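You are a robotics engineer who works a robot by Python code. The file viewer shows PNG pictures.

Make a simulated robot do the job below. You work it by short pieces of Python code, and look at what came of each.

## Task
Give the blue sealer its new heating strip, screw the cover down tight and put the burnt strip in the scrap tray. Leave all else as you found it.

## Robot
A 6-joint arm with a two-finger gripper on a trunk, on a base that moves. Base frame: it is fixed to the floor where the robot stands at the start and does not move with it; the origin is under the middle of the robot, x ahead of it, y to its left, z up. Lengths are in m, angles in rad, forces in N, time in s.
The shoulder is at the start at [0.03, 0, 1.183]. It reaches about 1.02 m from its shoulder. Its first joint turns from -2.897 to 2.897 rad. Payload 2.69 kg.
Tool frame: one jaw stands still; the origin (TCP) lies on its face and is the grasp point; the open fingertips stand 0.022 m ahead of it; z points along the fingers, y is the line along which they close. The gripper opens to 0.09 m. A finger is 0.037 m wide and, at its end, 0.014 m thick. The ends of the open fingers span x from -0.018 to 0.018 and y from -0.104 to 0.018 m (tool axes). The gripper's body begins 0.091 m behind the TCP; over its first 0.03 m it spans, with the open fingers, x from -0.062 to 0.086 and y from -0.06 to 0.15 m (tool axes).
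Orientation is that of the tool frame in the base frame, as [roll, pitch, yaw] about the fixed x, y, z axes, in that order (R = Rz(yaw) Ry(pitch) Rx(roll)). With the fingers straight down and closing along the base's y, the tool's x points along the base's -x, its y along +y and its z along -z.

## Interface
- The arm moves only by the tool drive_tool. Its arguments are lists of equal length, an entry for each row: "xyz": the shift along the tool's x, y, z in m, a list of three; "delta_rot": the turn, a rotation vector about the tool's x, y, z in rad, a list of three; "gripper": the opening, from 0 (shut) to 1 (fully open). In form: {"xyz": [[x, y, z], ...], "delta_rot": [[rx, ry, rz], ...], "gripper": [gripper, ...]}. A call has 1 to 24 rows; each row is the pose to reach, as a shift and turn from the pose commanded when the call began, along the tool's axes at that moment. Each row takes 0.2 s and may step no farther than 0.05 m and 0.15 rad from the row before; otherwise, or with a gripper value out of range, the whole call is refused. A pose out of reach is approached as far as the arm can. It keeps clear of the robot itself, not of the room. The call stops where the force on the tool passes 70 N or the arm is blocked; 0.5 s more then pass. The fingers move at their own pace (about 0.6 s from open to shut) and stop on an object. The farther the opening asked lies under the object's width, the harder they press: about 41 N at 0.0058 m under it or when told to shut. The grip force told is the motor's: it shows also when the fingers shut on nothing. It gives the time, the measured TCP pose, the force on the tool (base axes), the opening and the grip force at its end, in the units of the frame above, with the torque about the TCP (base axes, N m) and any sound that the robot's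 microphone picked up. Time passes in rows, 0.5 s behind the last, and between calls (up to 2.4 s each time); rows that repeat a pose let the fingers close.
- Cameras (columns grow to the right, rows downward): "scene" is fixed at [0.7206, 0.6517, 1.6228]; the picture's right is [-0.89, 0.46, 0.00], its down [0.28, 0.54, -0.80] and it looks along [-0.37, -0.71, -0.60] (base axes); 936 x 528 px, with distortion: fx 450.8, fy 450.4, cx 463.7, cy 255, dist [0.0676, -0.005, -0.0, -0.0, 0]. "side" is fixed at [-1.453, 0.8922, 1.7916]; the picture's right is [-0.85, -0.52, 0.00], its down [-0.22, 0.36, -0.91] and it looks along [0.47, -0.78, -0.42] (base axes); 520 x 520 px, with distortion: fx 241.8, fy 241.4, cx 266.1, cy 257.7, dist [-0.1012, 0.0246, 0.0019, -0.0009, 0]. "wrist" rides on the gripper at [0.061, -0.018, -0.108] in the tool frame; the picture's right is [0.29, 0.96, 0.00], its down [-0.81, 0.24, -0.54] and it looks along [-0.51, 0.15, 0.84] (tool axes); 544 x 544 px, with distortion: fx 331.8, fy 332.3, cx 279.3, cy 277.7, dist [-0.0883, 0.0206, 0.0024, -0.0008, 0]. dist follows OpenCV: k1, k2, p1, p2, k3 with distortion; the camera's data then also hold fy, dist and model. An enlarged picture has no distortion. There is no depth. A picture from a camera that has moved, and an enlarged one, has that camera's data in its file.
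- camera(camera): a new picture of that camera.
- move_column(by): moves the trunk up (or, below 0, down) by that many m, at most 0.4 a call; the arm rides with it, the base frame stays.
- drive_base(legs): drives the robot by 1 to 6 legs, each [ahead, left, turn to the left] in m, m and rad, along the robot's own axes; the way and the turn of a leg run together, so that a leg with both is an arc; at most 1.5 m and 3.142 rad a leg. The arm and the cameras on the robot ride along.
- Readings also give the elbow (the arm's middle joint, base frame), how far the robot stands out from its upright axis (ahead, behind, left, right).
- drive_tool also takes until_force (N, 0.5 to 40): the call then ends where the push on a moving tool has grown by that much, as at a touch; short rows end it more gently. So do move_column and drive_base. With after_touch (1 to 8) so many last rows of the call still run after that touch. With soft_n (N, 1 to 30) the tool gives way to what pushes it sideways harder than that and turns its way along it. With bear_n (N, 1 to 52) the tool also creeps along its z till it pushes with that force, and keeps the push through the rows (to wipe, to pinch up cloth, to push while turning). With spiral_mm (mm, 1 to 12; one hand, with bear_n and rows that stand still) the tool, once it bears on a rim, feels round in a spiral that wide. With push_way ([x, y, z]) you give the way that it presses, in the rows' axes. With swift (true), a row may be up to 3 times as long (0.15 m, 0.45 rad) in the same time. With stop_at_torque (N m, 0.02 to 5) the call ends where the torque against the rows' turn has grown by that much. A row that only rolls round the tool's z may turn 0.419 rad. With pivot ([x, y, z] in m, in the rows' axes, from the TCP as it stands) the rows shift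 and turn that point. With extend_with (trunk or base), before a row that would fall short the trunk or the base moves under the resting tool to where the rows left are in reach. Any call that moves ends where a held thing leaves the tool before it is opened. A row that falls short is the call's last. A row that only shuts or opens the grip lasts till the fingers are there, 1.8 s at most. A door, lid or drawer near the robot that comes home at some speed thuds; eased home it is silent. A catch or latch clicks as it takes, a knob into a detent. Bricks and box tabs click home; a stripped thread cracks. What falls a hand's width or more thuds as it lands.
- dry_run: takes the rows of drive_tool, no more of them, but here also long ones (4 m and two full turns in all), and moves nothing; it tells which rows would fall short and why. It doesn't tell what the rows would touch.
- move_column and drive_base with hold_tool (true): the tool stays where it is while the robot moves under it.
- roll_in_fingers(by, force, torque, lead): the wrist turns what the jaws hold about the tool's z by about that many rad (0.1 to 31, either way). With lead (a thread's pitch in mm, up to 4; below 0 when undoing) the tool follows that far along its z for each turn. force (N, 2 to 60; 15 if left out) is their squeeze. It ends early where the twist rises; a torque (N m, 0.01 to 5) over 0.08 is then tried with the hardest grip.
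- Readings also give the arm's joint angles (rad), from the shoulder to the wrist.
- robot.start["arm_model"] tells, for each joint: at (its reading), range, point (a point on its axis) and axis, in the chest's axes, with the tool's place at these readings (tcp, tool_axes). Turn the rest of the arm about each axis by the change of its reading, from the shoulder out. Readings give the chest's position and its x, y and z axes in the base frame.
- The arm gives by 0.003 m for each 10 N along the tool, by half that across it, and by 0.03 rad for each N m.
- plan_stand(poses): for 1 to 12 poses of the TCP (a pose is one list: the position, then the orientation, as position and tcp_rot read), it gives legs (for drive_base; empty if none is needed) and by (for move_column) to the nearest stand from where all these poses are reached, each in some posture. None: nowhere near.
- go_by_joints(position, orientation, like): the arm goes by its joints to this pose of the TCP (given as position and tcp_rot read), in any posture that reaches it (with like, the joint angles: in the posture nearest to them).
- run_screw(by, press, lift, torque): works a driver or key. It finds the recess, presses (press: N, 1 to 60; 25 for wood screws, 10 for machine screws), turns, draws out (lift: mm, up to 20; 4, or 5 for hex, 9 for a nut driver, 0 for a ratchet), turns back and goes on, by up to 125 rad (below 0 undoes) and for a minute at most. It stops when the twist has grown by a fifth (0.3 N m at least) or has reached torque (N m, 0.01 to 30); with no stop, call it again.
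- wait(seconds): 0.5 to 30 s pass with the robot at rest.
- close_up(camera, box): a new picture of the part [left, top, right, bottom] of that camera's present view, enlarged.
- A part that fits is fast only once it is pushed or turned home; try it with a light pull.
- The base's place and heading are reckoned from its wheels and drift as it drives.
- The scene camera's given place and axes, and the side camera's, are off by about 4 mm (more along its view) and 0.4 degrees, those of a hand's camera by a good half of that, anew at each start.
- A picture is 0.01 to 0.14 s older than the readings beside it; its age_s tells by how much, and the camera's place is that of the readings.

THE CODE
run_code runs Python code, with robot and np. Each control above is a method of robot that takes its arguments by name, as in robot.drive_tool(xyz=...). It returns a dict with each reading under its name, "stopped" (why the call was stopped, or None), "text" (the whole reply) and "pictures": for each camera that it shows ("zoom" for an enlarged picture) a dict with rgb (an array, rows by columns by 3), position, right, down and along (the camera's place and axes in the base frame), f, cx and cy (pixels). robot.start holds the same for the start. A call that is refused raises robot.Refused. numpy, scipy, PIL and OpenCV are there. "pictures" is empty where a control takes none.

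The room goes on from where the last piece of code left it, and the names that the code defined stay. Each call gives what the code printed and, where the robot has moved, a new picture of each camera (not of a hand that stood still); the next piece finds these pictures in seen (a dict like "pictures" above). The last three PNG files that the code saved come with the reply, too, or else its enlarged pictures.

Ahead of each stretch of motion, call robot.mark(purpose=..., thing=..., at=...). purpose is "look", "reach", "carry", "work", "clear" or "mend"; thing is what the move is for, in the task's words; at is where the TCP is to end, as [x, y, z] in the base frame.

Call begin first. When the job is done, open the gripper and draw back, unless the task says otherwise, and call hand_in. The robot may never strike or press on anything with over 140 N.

Request:
begin()

```text
The code runs in /workdir/runs/start0.
clock: 0.0
position: [0.2011, -0.4981, 1.0435]
tcp_rot: [3.14, 0.001, 3.141]
ft_force: [-0.2, -0.4, 0.2]
torque: [-0.01, 0.02, 0.01]
gripper_width: 0.0898
grip_force: 0.2
joint angles: [1.241, 0.503, 0.0, 1.852, 0.0, 0.785, -1.241]
elbow: [0.1063, -0.2174, 1.5188]
trunk travel left (down, up): [-0.252, 0.288]
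robot x, y, heading: [-0.0, -0.0036, -0.003]
stands out: [0.287, 0.27, 0.27, 0.605]
chest position: [0.001, -0.0028, 1.1832]
chest axes: [[1.0, 0.0, -0.0013], [0.0, 1.0, 0.0025], [0.0013, -0.0025, 1.0]]
at 0 s; pictures: scene, wrist, side
```

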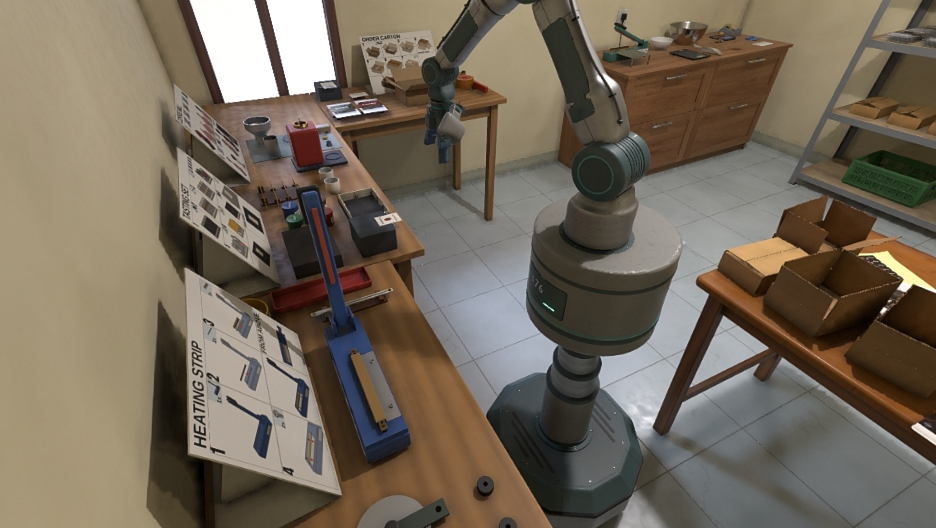

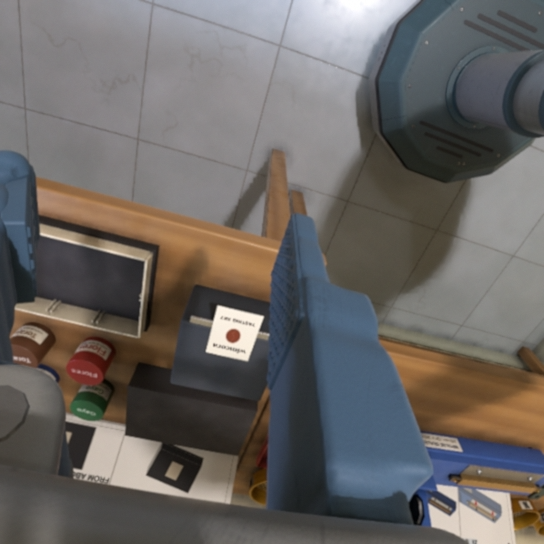

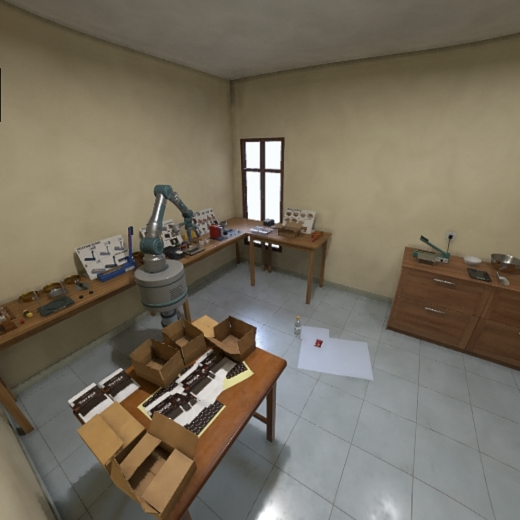

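```python
from PIL import Image
import os, json
print(os.getcwd())
print({k:(v if k not in('pictures',) else None) for k,v in robot.start.items()})
def zoom(cam,box,name):
    r=robot.close_up(camera=cam,box=box)
    p=r['pictures']['zoom']
    Image.fromarray(p['rgb']).save(name+'.png')
    print(name,p['rgb'].shape,{k:v for k,v in p.items() if k!='rgb'})
    return p
z1=zoom('scene',[170,260,370,510],'card')
z2=zoom('scene',[300,300,440,480],'sealer')
z3=zoom('scene',[230,180,420,350],'tray')
```

```text
/workdir/runs/start0
{'stopped': None, 'text': 'clock: 0.0\nposition: [0.2011, -0.4981, 1.0435]\ntcp_rot: [3.14, 0.001, 3.141]\nft_force: [-0.2, -0.4, 0.2]\ntorque: [-0.01, 0.02, 0.01]\ngripper_width: 0.0898\ngrip_force: 0.2\njoint angles: [1.241, 0.503, 0.0, 1.852, 0.0, 0.785, -1.241]\nelbow: [0.1063, -0.2174, 1.5188]\ntrunk travel left (down, up): [-0.252, 0.288]\nrobot x, y, heading: [-0.0, -0.0036, -0.003]\nstands out: [0.287, 0.27, 0.27, 0.605]\nchest position: [0.001, -0.0028, 1.1832]\nchest axes: [[1.0, 0.0, -0.0013], [0.0, 1.0, 0.0025], [0.0013, -0.0025, 1.0]]', 'clock': 0.0, 'position': [0.2011, -0.4981, 1.0435], 'tcp_rot': [3.14, 0.001, 3.141], 'ft_force': [-0.2, -0.4, 0.2], 'torque': [-0.01, 0.02, 0.01], 'gripper_width': 0.0898, 'grip_force': 0.2, 'joint angles': [1.241, 0.503, 0.0, 1.852, 0.0, 0.785, -1.241], 'elbow': [0.1063, -0.2174, 1.5188], 'trunk travel left (down, up)': [-0.252, 0.288], 'robot x, y, heading': [-0.0, -0.0036, -0.003], 'stands out': [0.287, 0.27, 0.27, 0.605], 'chest position': [0.001, -0.0028, 1.1832], 'chest axes': [[1.0, 0.0, -0.0013], [0.0, 1.0, 0.0025], [0.0013, -0.0025, 1.0]], 'pictures': None, 'arm_model': {'at': [1.24093, 0.50353, 0.0, 1.85197, -0.00052, 0.78453, -1.24075], 'range': [[-2.86234, 2.86234], [-1.46608, 2.05949], [0.0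, 0.0], [0.03491, 2.56563], [-2.86234, 2.86234], [-2.00713, 2.00713], [-3.00197, 3.00197]], 'point': [[0.0287, 0.0026, -0.1724], [0.0285, 0.003, 0.0007], [0.0474, -0.0523, 0.1074], [0.1027, -0.214, 0.3375], [0.1393, -0.3208, 0.2812], [0.1979, -0.4917, 0.1018], [0.198, -0.492, 0.0318]], 'axis': [[0.0013, -0.0025, -1.0], [0.9461, 0.3239, 0.0004], [0.0, 0.0, 0.0], [0.9461, 0.3239, 0.0004], [0.2301, -0.6713, -0.7046], [0.946, 0.3242, 0.0], [0.0015, -0.0042, -1.0]], 'slides': [False, False, False, False, False, False, False], 'tcp': [0.1982, -0.4927, -0.1362], 'tool_axes': [[-1.0, -0.0001, -0.0015], [-0.0001, 1.0, -0.0042], [0.0015, -0.0042, -1.0]]}}
card (526, 936, 3) {'position': array([0.7206, 0.6517, 1.6228]), 'right': array([-0.8886,  0.4587,  0.    ]), 'down': array([ 0.2766,  0.5358, -0.7977]), 'along': array([-0.3659, -0.7088, -0.603 ]), 'f': 968.8, 'cx': 873.8, 'cy': -10.7, 'age_s': 0.116}
sealer (526, 936, 3) {'position': array([0.7206, 0.6517, 1.6228]), 'right': array([-0.8886,  0.4587,  0.    ]), 'down': array([ 0.2766,  0.5358, -0.7977]), 'along': array([-0.3659, -0.7088, -0.603 ]), 'f': 1338.9, 'cx': 743.4, 'cy': -132.6, 'age_s': 0.116}
tray (526, 936, 3) {'position': array([0.7206, 0.6517, 1.6228]), 'right': array([-0.8886,  0.4587,  0.    ]), 'down': array([ 0.2766,  0.5358, -0.7977]), 'along': array([-0.3659, -0.7088, -0.603 ]), 'f': 1397.1, 'cx': 891.3, 'cy': 232.1, 'age_s': 0.116}
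at 0 s; pictures: card.png, sealer.png, tray.png
```

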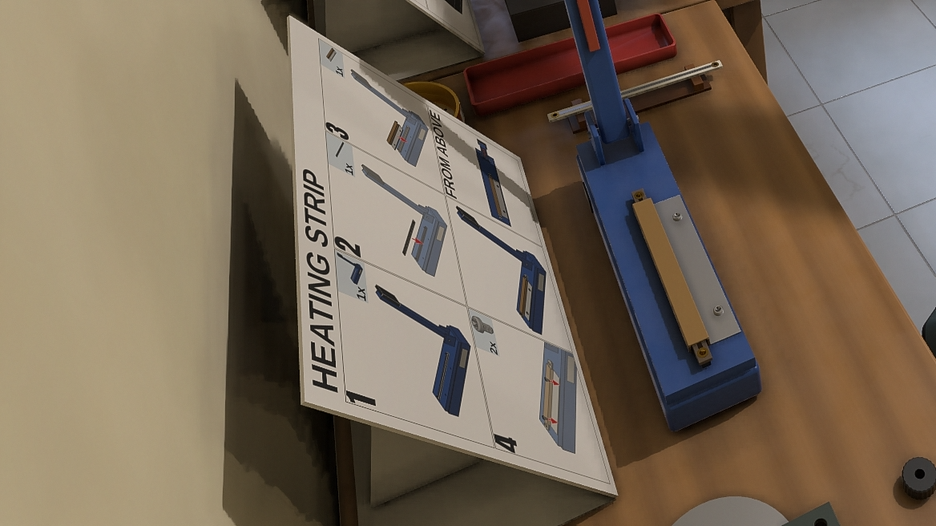

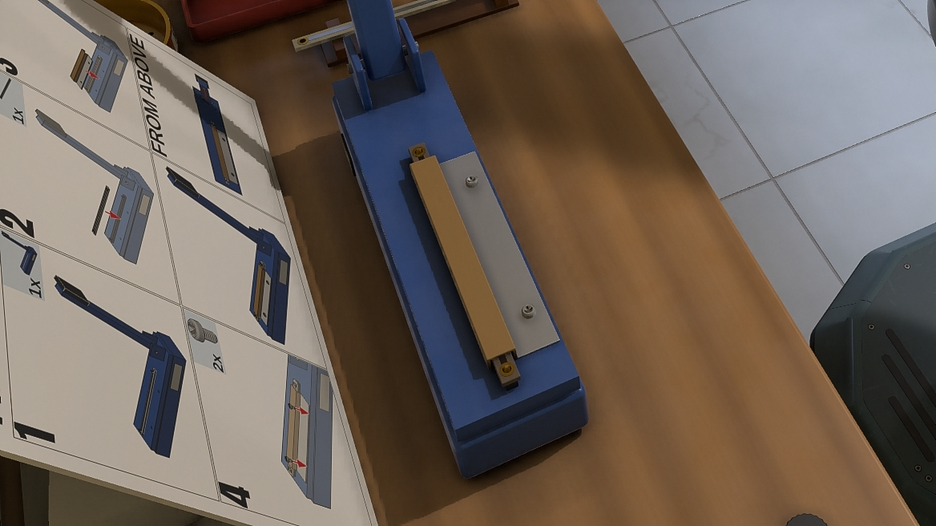

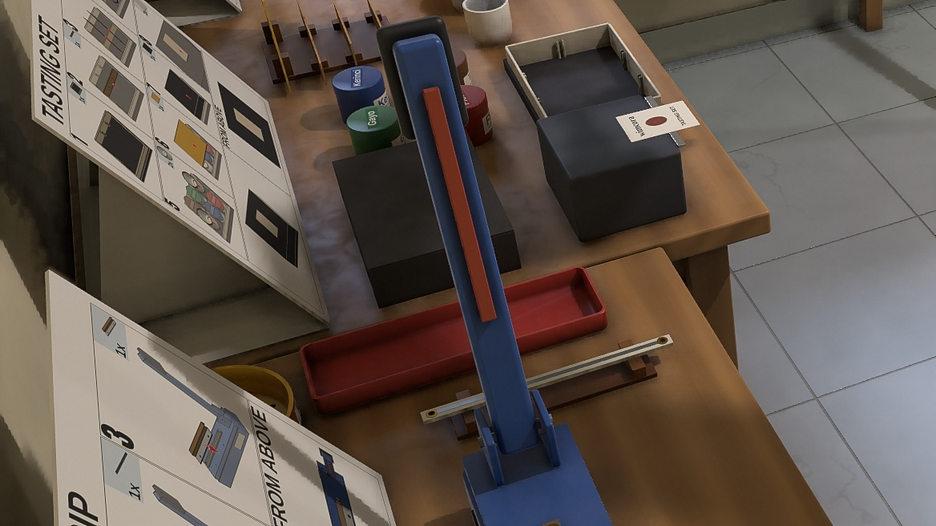

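```python
z4=zoom('side',[0,200,160,350],'s1')
z5=zoom('scene',[330,420,560,528],'s2')
z6=zoom('side',[60,220,150,300],'s3')
```

```text
s1 (520, 520, 3) {'position': array([-1.453 ,  0.8922,  1.7916]), 'right': array([-0.8538, -0.5206,  0.    ]), 'down': array([-0.2176,  0.3569, -0.9085]), 'along': array([ 0.4729, -0.7757, -0.418 ]), 'f': 675.2, 'cx': 821.7, 'cy': 208.7, 'age_s': 0.095}
s2 (526, 936, 3) {'position': array([0.7206, 0.6517, 1.6228]), 'right': array([-0.8886,  0.4587,  0.    ]), 'down': array([ 0.2766,  0.5358, -0.7977]), 'along': array([-0.3659, -0.7088, -0.603 ]), 'f': 1858.6, 'cx': 543.3, 'cy': -581.6, 'age_s': 0.116}
s3 (520, 520, 3) {'position': array([-1.453 ,  0.8922,  1.7916]), 'right': array([-0.8538, -0.5206,  0.    ]), 'down': array([-0.2176,  0.3569, -0.9085]), 'along': array([ 0.4729, -0.7757, -0.418 ]), 'f': 1229.1, 'cx': 1123.1, 'cy': 249.6, 'age_s': 0.095}
at 0 s; pictures: s1.png, s2.png, s3.png
```

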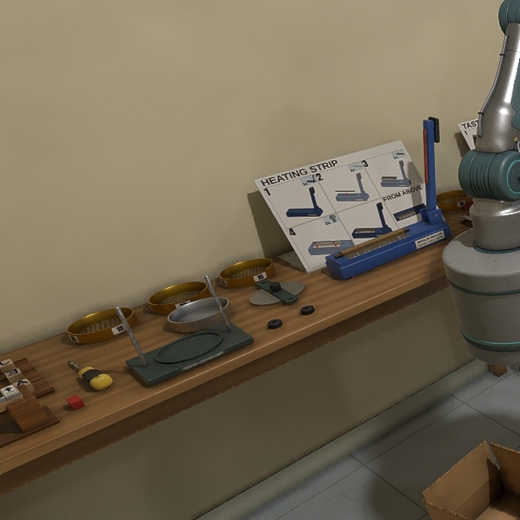

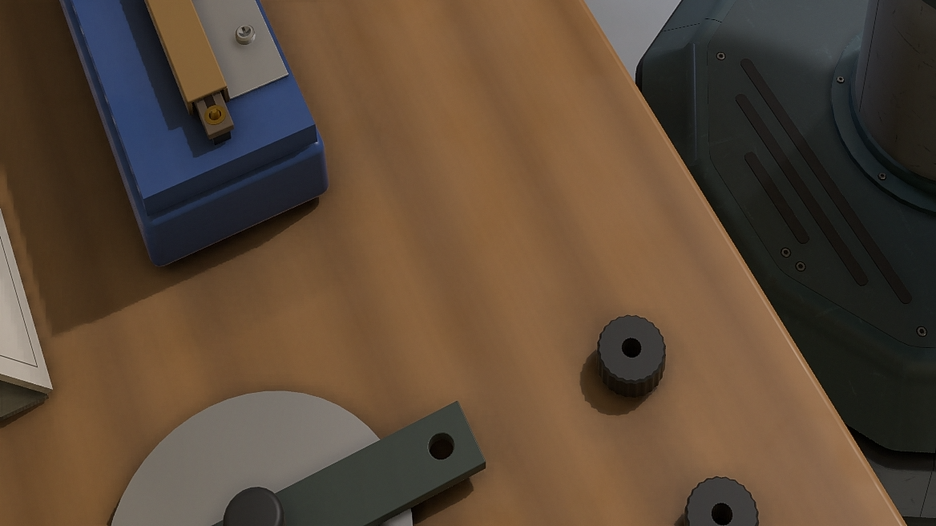

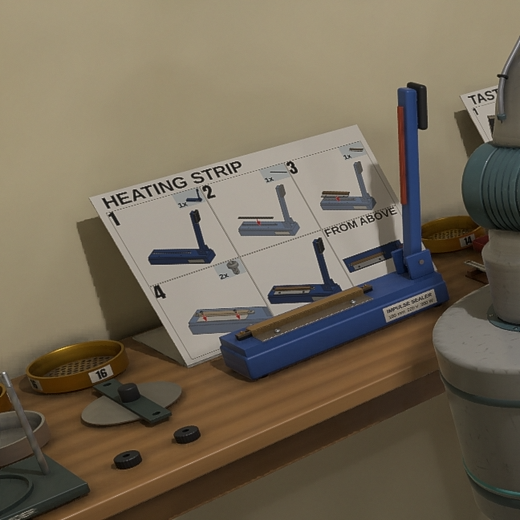

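```python
z7=zoom('scene',[355,385,425,440],'s1')
z8=zoom('scene',[335,335,405,390],'s2')
z9=zoom('scene',[260,400,340,490],'s3')
```

```text
s1 (526, 936, 3) {'position': array([0.7206, 0.6517, 1.6228]), 'right': array([-0.8886,  0.4587,  0.    ]), 'down': array([ 0.2766,  0.5358, -0.7977]), 'along': array([-0.3659, -0.7088, -0.603 ]), 'f': 4379.3, 'cx': 1176.6, 'cy': -1252.7, 'age_s': 0.116}
s2 (526, 936, 3) {'position': array([0.7206, 0.6517, 1.6228]), 'right': array([-0.8886,  0.4587,  0.    ]), 'down': array([ 0.2766,  0.5358, -0.7977]), 'along': array([-0.3659, -0.7088, -0.603 ]), 'f': 4333.4, 'cx': 1361.9, 'cy': -764.3, 'age_s': 0.116}
s3 (526, 936, 3) {'position': array([0.7206, 0.6517, 1.6228]), 'right': array([-0.8886,  0.4587,  0.    ]), 'down': array([ 0.2766,  0.5358, -0.7977]), 'along': array([-0.3659, -0.7088, -0.603 ]), 'f': 2700.3, 'cx': 1428.6, 'cy': -852.9, 'age_s': 0.116}
at 0 s; pictures: s1.png, s2.png, s3.png
```

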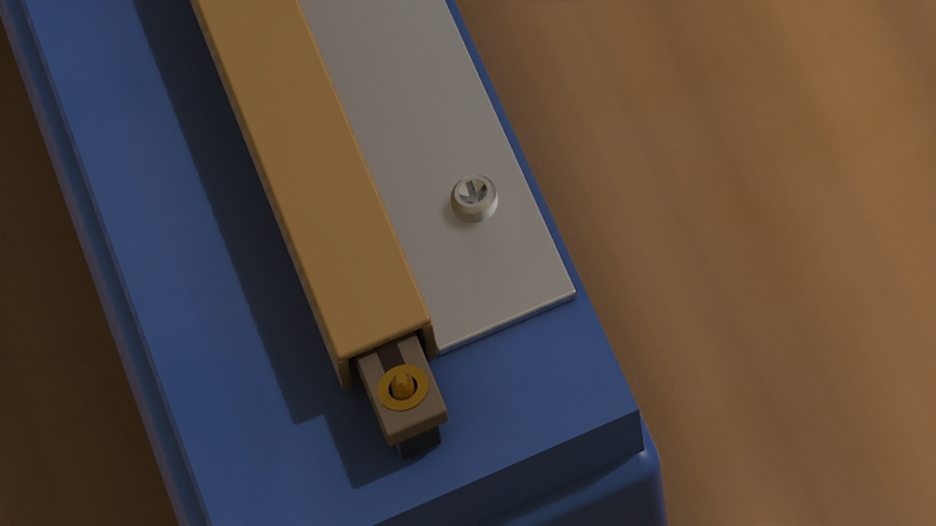

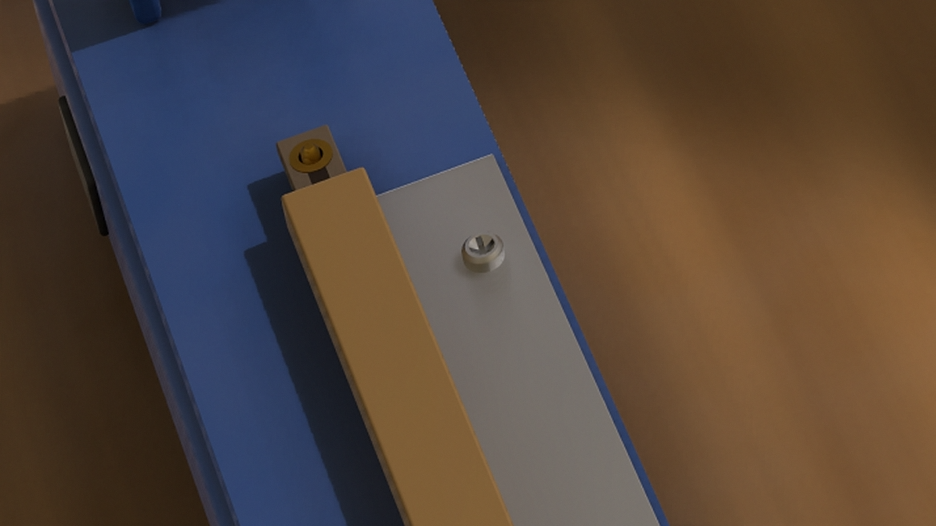

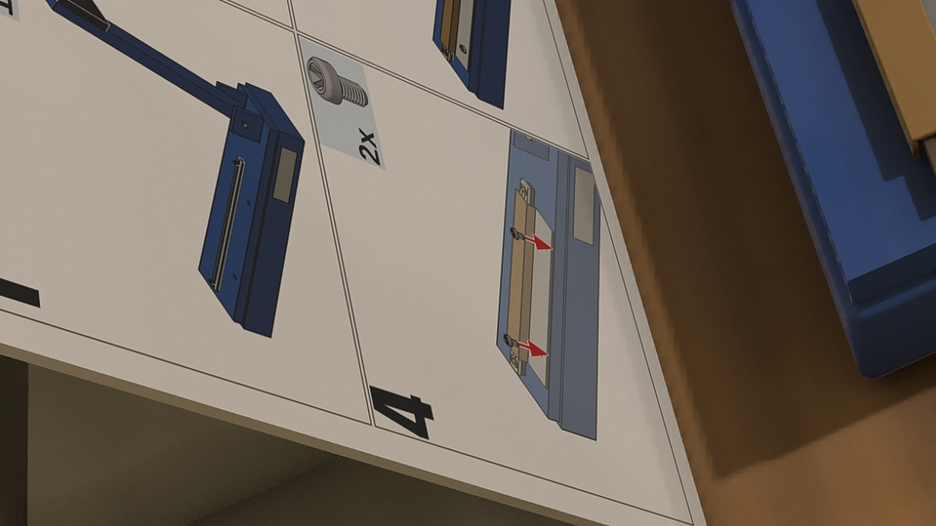

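```python
zoom('side',[0,290,50,340],'s1')
zoom('scene',[590,10,790,90],'s2')
zoom('scene',[300,50,510,130],'s3');
```

```text
s1 (520, 520, 3) {'position': array([-1.453 ,  0.8922,  1.7916]), 'right': array([-0.8538, -0.5206,  0.    ]), 'down': array([-0.2176,  0.3569, -0.9085]), 'along': array([ 0.4729, -0.7757, -0.418 ]), 'f': 2047.8, 'cx': 2489.1, 'cy': -268.2, 'age_s': 0.095}
s2 (526, 936, 3) {'position': array([0.7206, 0.6517, 1.6228]), 'right': array([-0.8886,  0.4587,  0.    ]), 'down': array([ 0.2766,  0.5358, -0.7977]), 'along': array([-0.3659, -0.7088, -0.603 ]), 'f': 2213.9, 'cx': -606.0, 'cy': 1241.1, 'age_s': 0.116}
s3 (526, 936, 3) {'position': array([0.7206, 0.6517, 1.6228]), 'right': array([-0.8886,  0.4587,  0.    ]), 'down': array([ 0.2766,  0.5358, -0.7977]), 'along': array([-0.3659, -0.7088, -0.603 ]), 'f': 2033.2, 'cx': 728.4, 'cy': 997.4, 'age_s': 0.116}
at 0 s; pictures: s1.png, s2.png, s3.png
```

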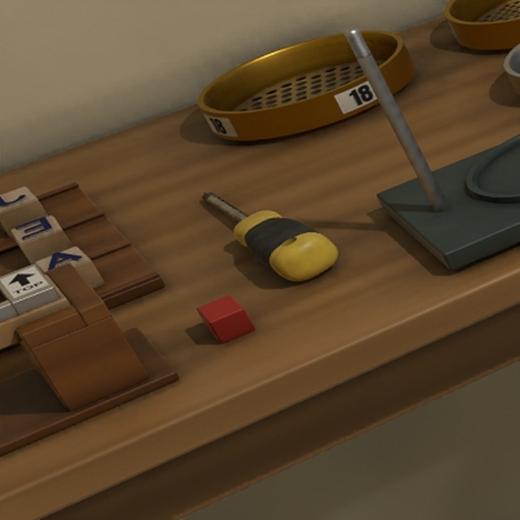

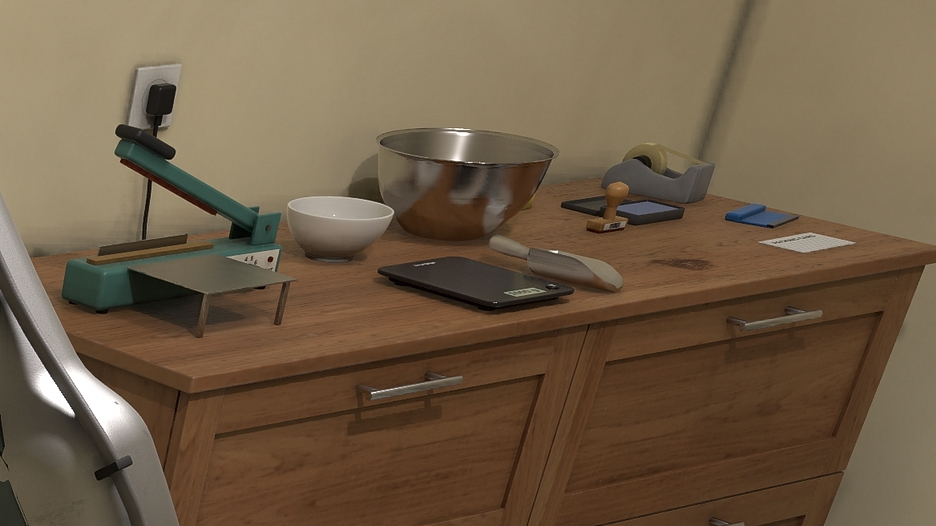

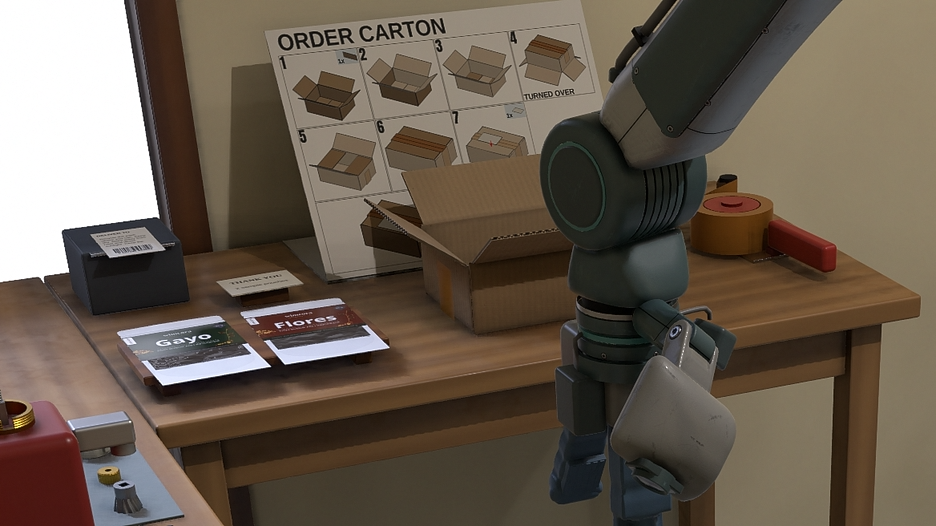

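```python
zd=zoom('side',[12,303,38,325],'s1')
zoom('scene',[220,100,380,230],'s2')
zoom('side',[60,300,300,520],'s3');
```

```text
s1 (520, 520, 3) {'position': array([-1.453 ,  0.8922,  1.7916]), 'right': array([-0.8538, -0.5206,  0.    ]), 'down': array([-0.2176,  0.3569, -0.9085]), 'along': array([ 0.4729, -0.7757, -0.418 ]), 'f': 3392.8, 'cx': 3953.8, 'cy': -597.1, 'age_s': 0.095}
s2 (526, 936, 3) {'position': array([0.7206, 0.6517, 1.6228]), 'right': array([-0.8886,  0.4587,  0.    ]), 'down': array([ 0.2766,  0.5358, -0.7977]), 'along': array([-0.3659, -0.7088, -0.603 ]), 'f': 1836.7, 'cx': 1124.1, 'cy': 625.7, 'age_s': 0.116}
s3 (520, 520, 3) {'position': array([-1.453 ,  0.8922,  1.7916]), 'right': array([-0.8538, -0.5206,  0.    ]), 'down': array([-0.2176,  0.3569, -0.9085]), 'along': array([ 0.4729, -0.7757, -0.418 ]), 'f': 474.3, 'cx': 446.2, 'cy': -61.6, 'age_s': 0.095}
at 0 s; pictures: s1.png, s2.png, s3.png
```

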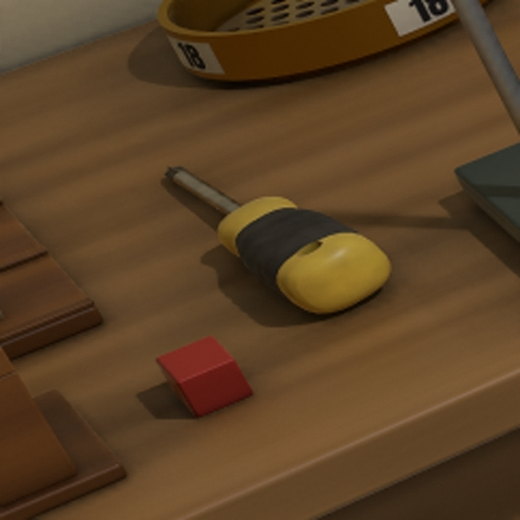

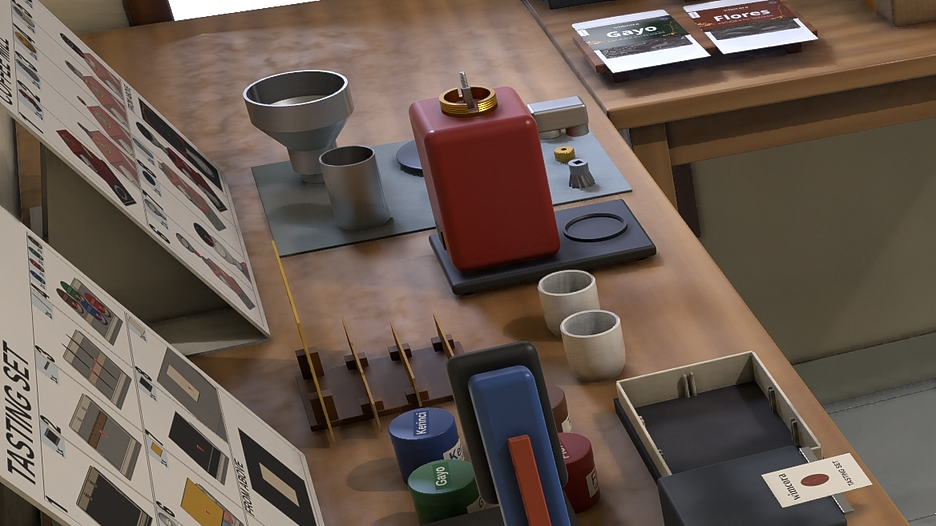

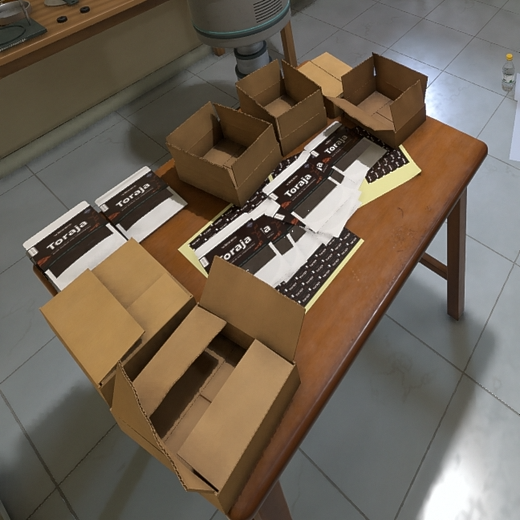

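```python
import cv2
from scipy.spatial.transform import Rotation as Rot
for k,p in robot.start['pictures'].items():
    print(k,{a:b for a,b in p.items() if a!='rgb'})
def axes(p):
    R=np.array([p['right'],p['down'],p['along']],float).T
    u,s,vt=np.linalg.svd(R); return u@vt
def Kd(p):
    K=np.array([[p['f'],0,p['cx']],[0,p.get('fy',p['f']),p['cy']],[0,0,1.]])
    d=np.array(p.get('dist',[0,0,0,0,0]),float)
    return K,d
def ray(p,uv):
    K,d=Kd(p)
    n=cv2.undistortPoints(np.array([[uv]],float),K,d)[0,0]
    v=axes(p)@np.array([n[0],n[1],1.]); return np.array(p['position'],float),v/np.linalg.norm(v)
def onz(p,uv,z):
    o,v=ray(p,uv); return o+v*(z-o[2])/v[2]
def proj(p,X):
    X=np.atleast_2d(np.array(X,float)); K,d=Kd(p)
    c=(X-np.array(p['position']))@axes(p)
    return cv2.projectPoints(c,np.zeros(3),np.zeros(3),K,d)[0][:,0,:]
def tri(*obs):
    A=np.zeros((3,3));b=np.zeros(3);rs=[ray(p,uv) for p,uv in obs]
    for o,v in rs:
        M=np.eye(3)-np.outer(v,v);A+=M;b+=M@o
    X=np.linalg.solve(A,b)
    return X,[float(np.linalg.norm(np.cross(X-o,v))) for o,v in rs]
np.set_printoptions(precision=4,suppress=True,linewidth=160)
def zoom(cam,box,name=None):
    r=robot.close_up(camera=cam,box=box)
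    p=r['pictures']['zoom']
    if name: Image.fromarray(p['rgb']).save(name+'.png')
    return p
za=zoom('side',[92,262,122,290],'s1')
zb=zoom('side',[70,280,100,302],'s2')
zc=zoom('side',[112,252,148,282],'s3')
```

```text
scene {'position': array([0.7206, 0.6517, 1.6228]), 'right': array([-0.8886,  0.4587,  0.    ]), 'down': array([ 0.2766,  0.5358, -0.7977]), 'along': array([-0.3659, -0.7088, -0.603 ]), 'f': 450.8, 'cx': 463.7, 'cy': 255.0, 'fy': 450.4, 'dist': array([ 0.0676, -0.005 , -0.    , -0.    ,  0.    ]), 'model': 'radial', 'age_s': 0.116}
wrist {'position': array([ 0.1412, -0.515 ,  1.1519]), 'right': array([-0.2868,  0.958 ,  0.0018]), 'down': array([0.8091, 0.2413, 0.5358]), 'along': array([ 0.5129,  0.1552, -0.8444]), 'f': 331.8, 'cx': 279.3, 'cy': 277.7, 'fy': 332.3, 'dist': array([-0.0883,  0.0206,  0.0024, -0.0008,  0.    ]), 'model': 'radial', 'age_s': 0.038}
side {'position': array([-1.453 ,  0.8922,  1.7916]), 'right': array([-0.8538, -0.5206,  0.    ]), 'down': array([-0.2176,  0.3569, -0.9085]), 'along': array([ 0.4729, -0.7757, -0.418 ]), 'f': 241.8, 'cx': 266.1, 'cy': 257.7, 'fy': 241.4, 'dist': array([-0.1012,  0.0246,  0.0019, -0.0009,  0.    ]), 'model': 'radial', 'age_s': 0.095}
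at 0 s; pictures: s1.png, s2.png, s3.png
```

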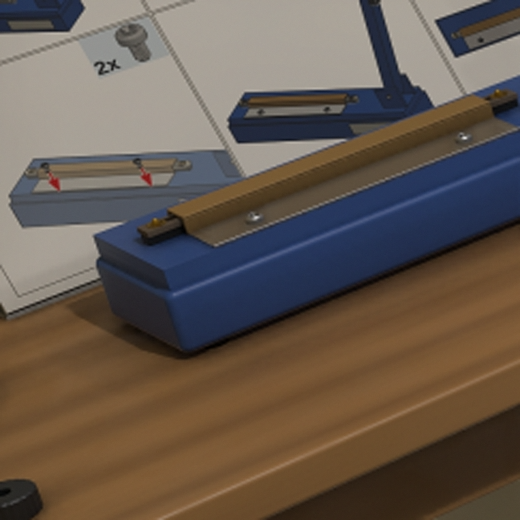

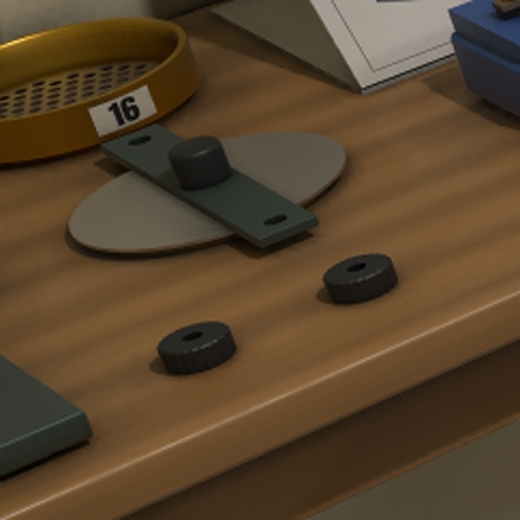

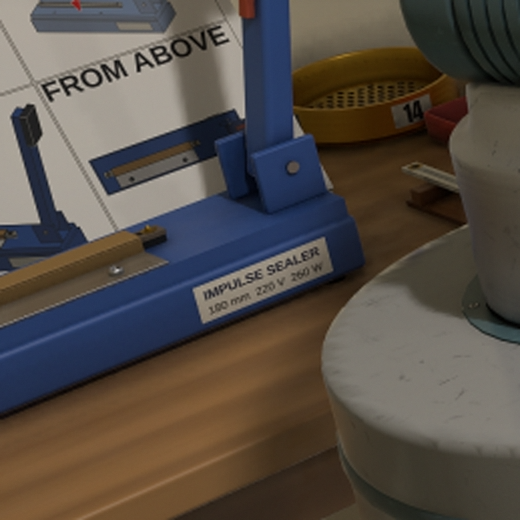

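```python
print('screwA',tri((z7,(474.5,190)),(za,(254,215))))
print('screwB',tri((z8,(483,245)),(za,(463,135))))
print('pinA',tri((z7,(402,378)),(za,(156,219))))
print('pinB',tri((z8,(310,151)),(za,(500,90))))
print('plate corner A',tri((z7,(575,292)),(za,(216,246))))
print('body corner',tri((z7,(638,408)),(za,(163,270))))
print('knob1',tri((z5,(631,347)),(zb,(357,267))))
print('knob2',tri((z5,(722,513)),(zb,(192,336))))
print('card corner',tri((z5,(51,390)),(zb,(362,90))))
print('strip end',tri((z3,(430,414)),(zc,(415,167))))
```

```text
screwA (array([0.6034, 0.1164, 0.8547]), [0.001830789086816668, 0.0018307890868168501])
screwB (array([ 0.6029, -0.0039,  0.8551]), [0.002561628936580889, 0.002561628936580799])
pinA (array([0.6313, 0.1541, 0.8614]), [0.0015858611743077766, 0.001585861174307828])
pinB (array([ 0.6302, -0.0431,  0.8615]), [0.0021044326400324743, 0.0021044326400324388])
plate corner A (array([0.5929, 0.1439, 0.8498]), [0.0013907531349963297, 0.001390753134996246])
body corner (array([0.5911, 0.1731, 0.8488]), [0.0015670960841587362, 0.001567096084158941])
knob1 (array([0.5004, 0.309 , 0.805 ]), [0.00016931552209499692, 0.00016931552209517454])
knob2 (array([0.5007, 0.3849, 0.8052]), [0.0006508589810692203, 0.0006508589810693186])
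card corner (array([0.7321, 0.2057, 0.7928]), [0.001582055370370241, 0.001582055370370372])
strip end (array([ 0.6789, -0.2505,  0.8107]), [0.003948446484111464, 0.003948446484111444])
at 0 s; pictures: none, as the robot has not moved
```

```python
TZ=0.791
print('tip',onz(zd,(168,171),TZ+0.015),'butt',onz(zd,(355,280),TZ+0.015),'neck',onz(zd,(238,211),TZ+0.015))
print('cube',onz(zd,(205,375),TZ+0.008))
print('edge',onz(zd,(520,365),TZ),onz(zd,(170,515),TZ))
S=robot.start['pictures']
print('edge scene',onz(z5,(585,0),TZ),onz(z5,(903,525),TZ),onz(z3,(662,250),TZ))
def ortho(p,z,xr,yr,res,name=None):
    xs=np.arange(xr[1],xr[0],-res); ys=np.arange(yr[1],yr[0],-res)
    X,Y=np.meshgrid(xs,ys,indexing='ij')
    P=np.stack([X.ravel(),Y.ravel(),np.full(X.size,z)],1)
    c=(P-np.array(p['position']))@axes(p)
    K,d=Kd(p)
    x=c[:,0]/c[:,2];y=c[:,1]/c[:,2];r2=x*x+y*y
    k=1+d[0]*r2+d[1]*r2**2+d[4]*r2**3
    u=K[0,0]*(x*k+2*d[2]*x*y+d[3]*(r2+2*x*x))+K[0,2]
    v=K[1,1]*(y*k+d[2]*(r2+2*y*y)+2*d[3]*x*y)+K[1,2]
    u[c[:,2]<0.01]=-1e4
    im=cv2.remap(p['rgb'],u.reshape(X.shape).astype('f4'),v.reshape(X.shape).astype('f4'),cv2.INTER_CUBIC)
    if name: Image.fromarray(im).save(name+'.png')
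    return im
def grid(im,xr,yr,res,step,name=None):
    im=im.copy(); ov=im.copy()
    for x in np.arange(np.ceil(xr[0]/step)*step,xr[1],step):
        r=int(round((xr[1]-x)/res)); cv2.line(ov,(0,r),(im.shape[1],r),(0,255,255),1)
    for y in np.arange(np.ceil(yr[0]/step)*step,yr[1],step):
        c=int(round((yr[1]-y)/res)); cv2.line(ov,(c,0),(c,im.shape[0]),(0,255,255),1)
    im=cv2.addWeighted(ov,0.3,im,0.7,0)
    for x in np.arange(np.ceil(xr[0]/step)*step,xr[1],step):
        r=int(round((xr[1]-x)/res)); cv2.putText(im,'%.3g'%round(x,4),(2,r-2),0,0.35,(255,255,0),1)
    for y in np.arange(np.ceil(yr[0]/step)*step,yr[1],step):
        c=int(round((yr[1]-y)/res)); cv2.putText(im,'%.3g'%round(y,4),(c+2,10),0,0.35,(255,255,0),1)
    if name: Image.fromarray(im).save(name+'.png')
    return im
xr=(0.3,1.0);yr=(-0.2,1.2)
grid(ortho(z4,TZ,xr,yr,0.00125),xr,yr,0.00125,0.1,'s1')
xr=(0.3,1.0);yr=(-0.6,0.5)
grid(ortho(S['scene'],TZ,xr,yr,0.001),xr,yr,0.001,0.1,'s2')
xr=(-1.5,1.0);yr=(-1.2,1.5)
grid(ortho(S['side'],0.75,xr,yr,0.003),xr,yr,0.003,0.2,'s3');
```

```text
tip [0.7221 0.7121 0.806 ] butt [0.5433 0.6941 0.806 ] neck [0.6541 0.7049 0.806 ]
cube [0.5284 0.7485 0.799 ]
edge [0.4358 0.6736 0.791 ] [0.4395 0.783  0.791 ]
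edge scene [0.4286 0.1338 0.791 ] [0.4326 0.4194 0.791 ] [ 0.4269 -0.4026  0.791 ]
at 0 s; pictures: s1.png, s2.png, s3.png
```

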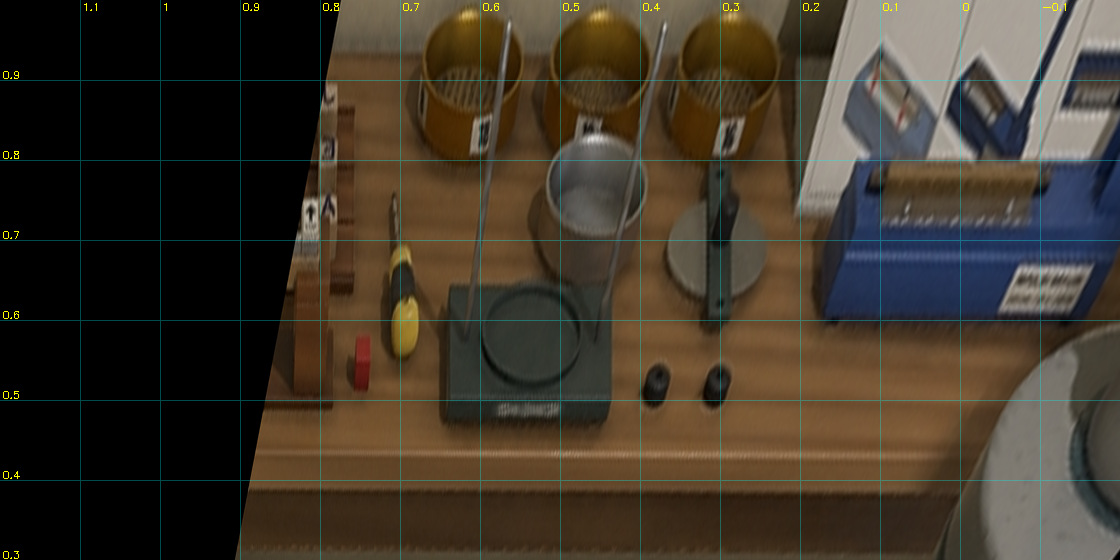

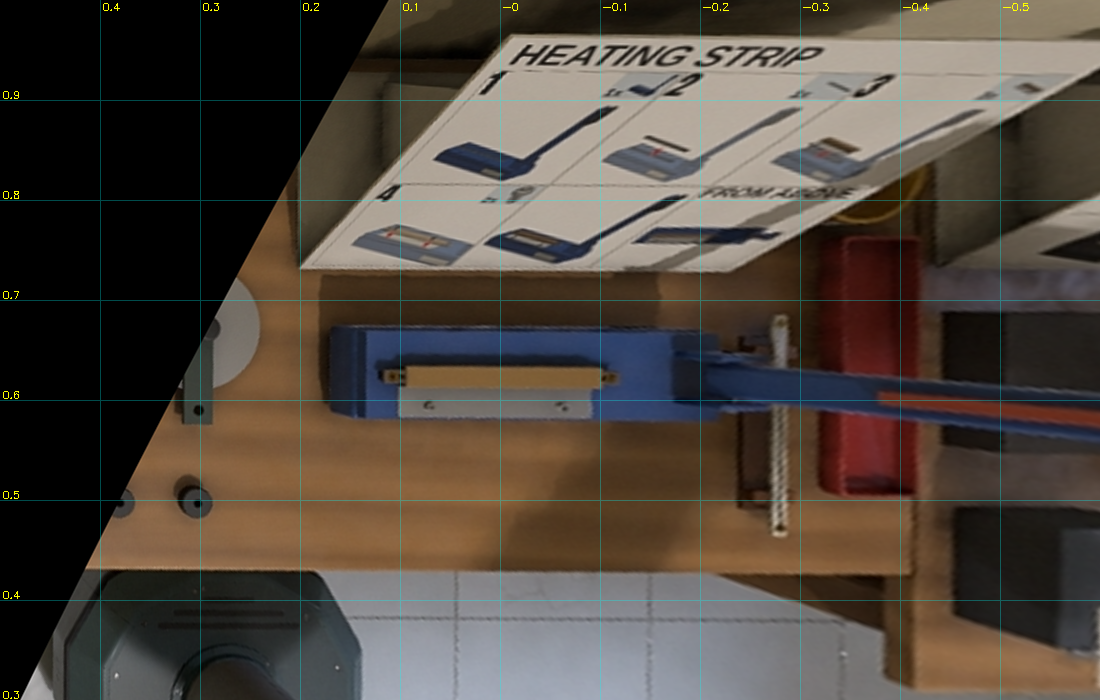

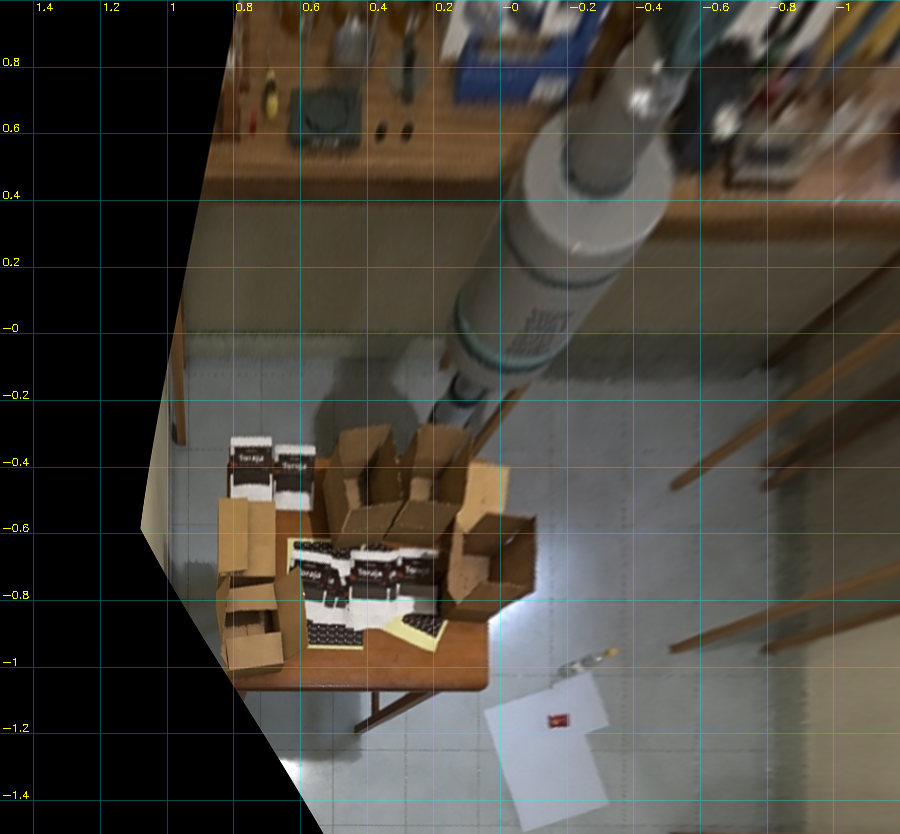

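```python
ze=zoom('side',[112,220,152,262],'s1')
zf=zoom('scene',[410,85,480,170],'s2')
zg=zoom('side',[172,208,210,246],'s3')
```

```text
at 0 s; pictures: s1.png, s2.png, s3.png
```

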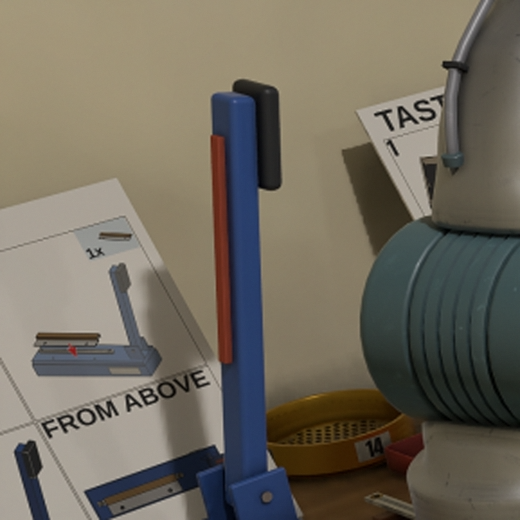

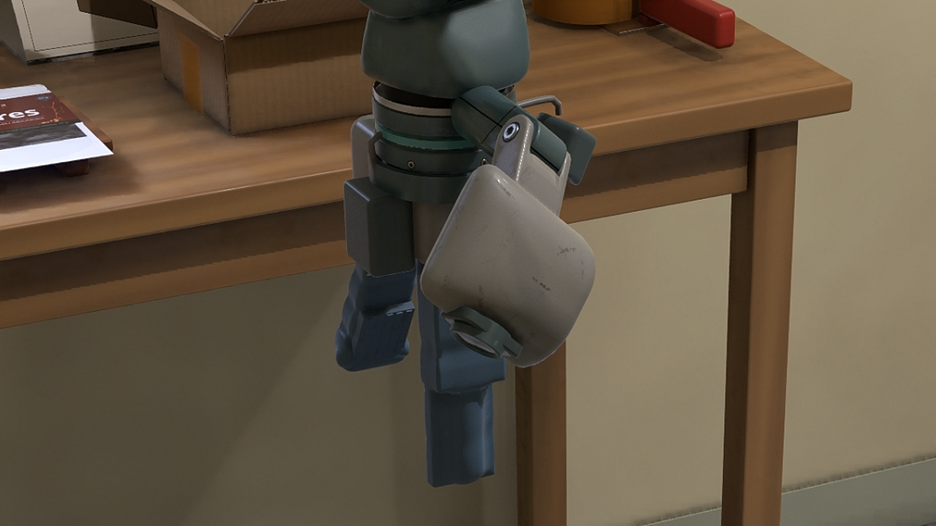

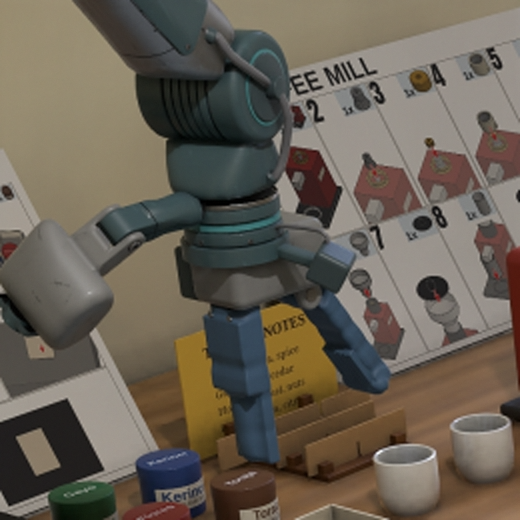

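```python
def Rm(rpy): return Rot.from_euler('xyz',rpy).as_matrix()
st=robot.start
R0=Rm(st['tcp_rot']);p0=np.array(st['position'])
def totool(X,R=R0,p=p0): return R.T@(np.array(X)-p)
print('pad top',tri((z3,(432,89)),(ze,(216,136))))
print('pad bottom',tri((z3,(489,320)),(ze,(224,362))))
print('lever top',tri((z3,(417,40)),(ze,(230,96))))
print('black top',tri((z3,(411,20)),(ze,(256,83))))
print('card top right',tri((z3,(47,271)),(ze,(118,178))))
print('card top left',tri((z1,(301,403)),(z6,(90,197))))
for n,a,b in [('fixed tip near corner',(494,478),(243,462)),('moving tip',(408,352),(372,392)),('hinge of lamp',(510,131),(133,241)),('lamp bottom',(527,366),(62,347)),('wcam',(568,148),(330,268))]:
    X,e=tri((zf,a),(zg,b)); print(n,totool(X),e)
AM=st['arm_model']
q0=np.array(AM['at']);PT=np.array(AM['point']);AX=np.array(AM['axis']);RG=np.array(AM['range'])
def fk(q,chest=None,cax=None,full=False):
    R=np.eye(3);t=np.zeros(3);pts=[]
    for i in range(7):
        pts.append(R@PT[i]+t)
        if np.linalg.norm(AX[i])<0.5: continue
        Ri=Rot.from_rotvec(AX[i]/np.linalg.norm(AX[i])*(q[i]-q0[i])).as_matrix()
        t=t+R@(PT[i]-Ri@PT[i]);R=R@Ri
    p=R@np.array(AM['tcp'])+t; Rt=R@np.array(AM['tool_axes']).T
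    c=np.array(st['chest position']) if chest is None else np.array(chest)
    C=np.array(st['chest axes']).T if cax is None else np.array(cax).T
    if full: return C@p+c,C@Rt,[C@x+c for x in pts]
    return C@p+c,C@Rt
print(fk(q0,full=True))
from scipy.optimize import least_squares
IDX=[0,1,3,4,5,6]
def ik(p,R,qs,chest=None):
    def f(x):
        q=np.zeros(7);q[IDX]=x;a,B=fk(q,chest)
        return np.r_[a-p,0.3*Rot.from_matrix(R.T@B).as_rotvec(),1e-4*(x-np.array(qs)[IDX])]
    s=least_squares(f,np.array(qs)[IDX]);q=np.zeros(7);q[IDX]=s.x
    return q,np.linalg.norm(s.fun[:6]),bool(np.all(q[IDX]>RG[IDX,0])&np.all(q[IDX]<RG[IDX,1]))
zw=zoom('wrist',[0,100,450,544],'s1')
```

```text
pad top (array([ 0.6282, -0.1723,  1.1471]), [0.005209684449480261, 0.005209684449480406])
pad bottom (array([ 0.6298, -0.1374,  0.9792]), [0.003915659293898221, 0.003915659293898138])
lever top (array([ 0.6284, -0.1896,  1.1736]), [0.0060300722792494535, 0.006030072279249461])
black top (array([ 0.6271, -0.2095,  1.1783]), [0.005887290290001904, 0.0058872902900021775])
card top right (array([ 0.8813, -0.2188,  1.0561]), [0.0052345333157839714, 0.00523453331578361])
card top left (array([0.8878, 0.2011, 1.0533]), [0.0021623125453161004, 0.002162312545316102])
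fixed tip near corner [0.0138 0.0246 0.0197] [0.004866099735020131, 0.004866099735020074]
moving tip [ 0.0214 -0.0895  0.0016] [0.005755779303924106, 0.0057557793039245365]
hinge of lamp [ 0.0023  0.0755 -0.1557] [0.013001391086158446, 0.013001391086158685]
lamp bottom [-0.0193  0.1288 -0.085 ] [0.003150834145291915, 0.0031508341452916606]
wcam [ 0.0752 -0.0172 -0.1165] [0.004958921841657364, 0.004958921841657773]
(array([ 0.199 , -0.4952,  1.0455]), array([[-1.    , -0.0001,  0.0002],
       [-0.0001,  1.    , -0.0017],
       [-0.0002, -0.0017, -1.    ]]), [array([0.0295, 0.0002, 1.0108]), array([0.0295, 0.0002, 1.1839]), array([ 0.0485, -0.0554,  1.2904]), array([ 0.1041, -0.2176,  1.52  ]), array([ 0.1407, -0.3243,  1.4634]), array([ 0.199 , -0.4948,  1.2835]), array([ 0.199 , -0.4949,  1.2135])])
at 0 s; pictures: s1.png
```

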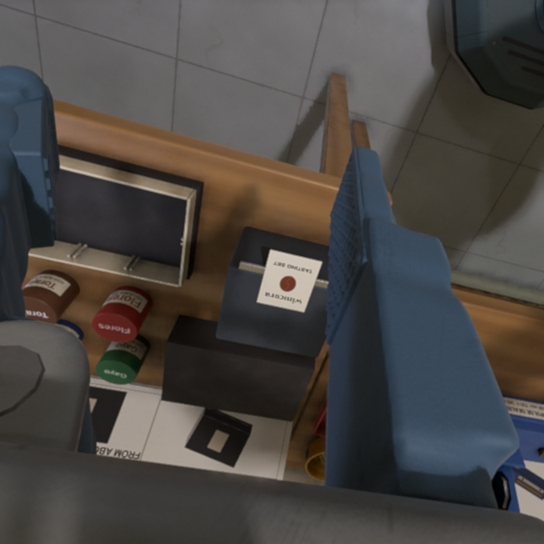

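```python
W=S['wrist']
print(totool(W['position']), R0.T@axes(W))
CAMP=totool(W['position']);CAMR=R0.T@axes(W)
def onplane(p,uv,P,n):
    o,v=ray(p,uv); return o+v*((np.array(P)-o)@n)/(v@n)
zw=zoom('wrist',[220,190,420,390],None)
im=zw['rgb'].copy()
for x in(-0.018,0,0.018):
    for z in(-0.02,0,0.01,0.022):
        u=proj(zw,p0+R0@np.array([x,0,z]))[0]
        cv2.circle(im,tuple(int(round(a)) for a in u),2,(255,255,0),-1)
        cv2.putText(im,f'{x},{z}',(int(u[0])-90,int(u[1])),0,0.35,(255,255,0))
Image.fromarray(cv2.resize(im,None,fx=1.6,fy=1.6)).save('s1.png')
zw2=zoom('wrist',[0,130,200,330],'s2')
zg2=zoom('side',[184,226,204,246],'s3')
```

```text
[ 0.0598 -0.0168 -0.1085] [[ 0.2874 -0.8095 -0.5119]
 [ 0.9578  0.2426  0.1541]
 [-0.0006 -0.5346  0.8451]]
at 0 s; pictures: s1.png, s2.png, s3.png
```

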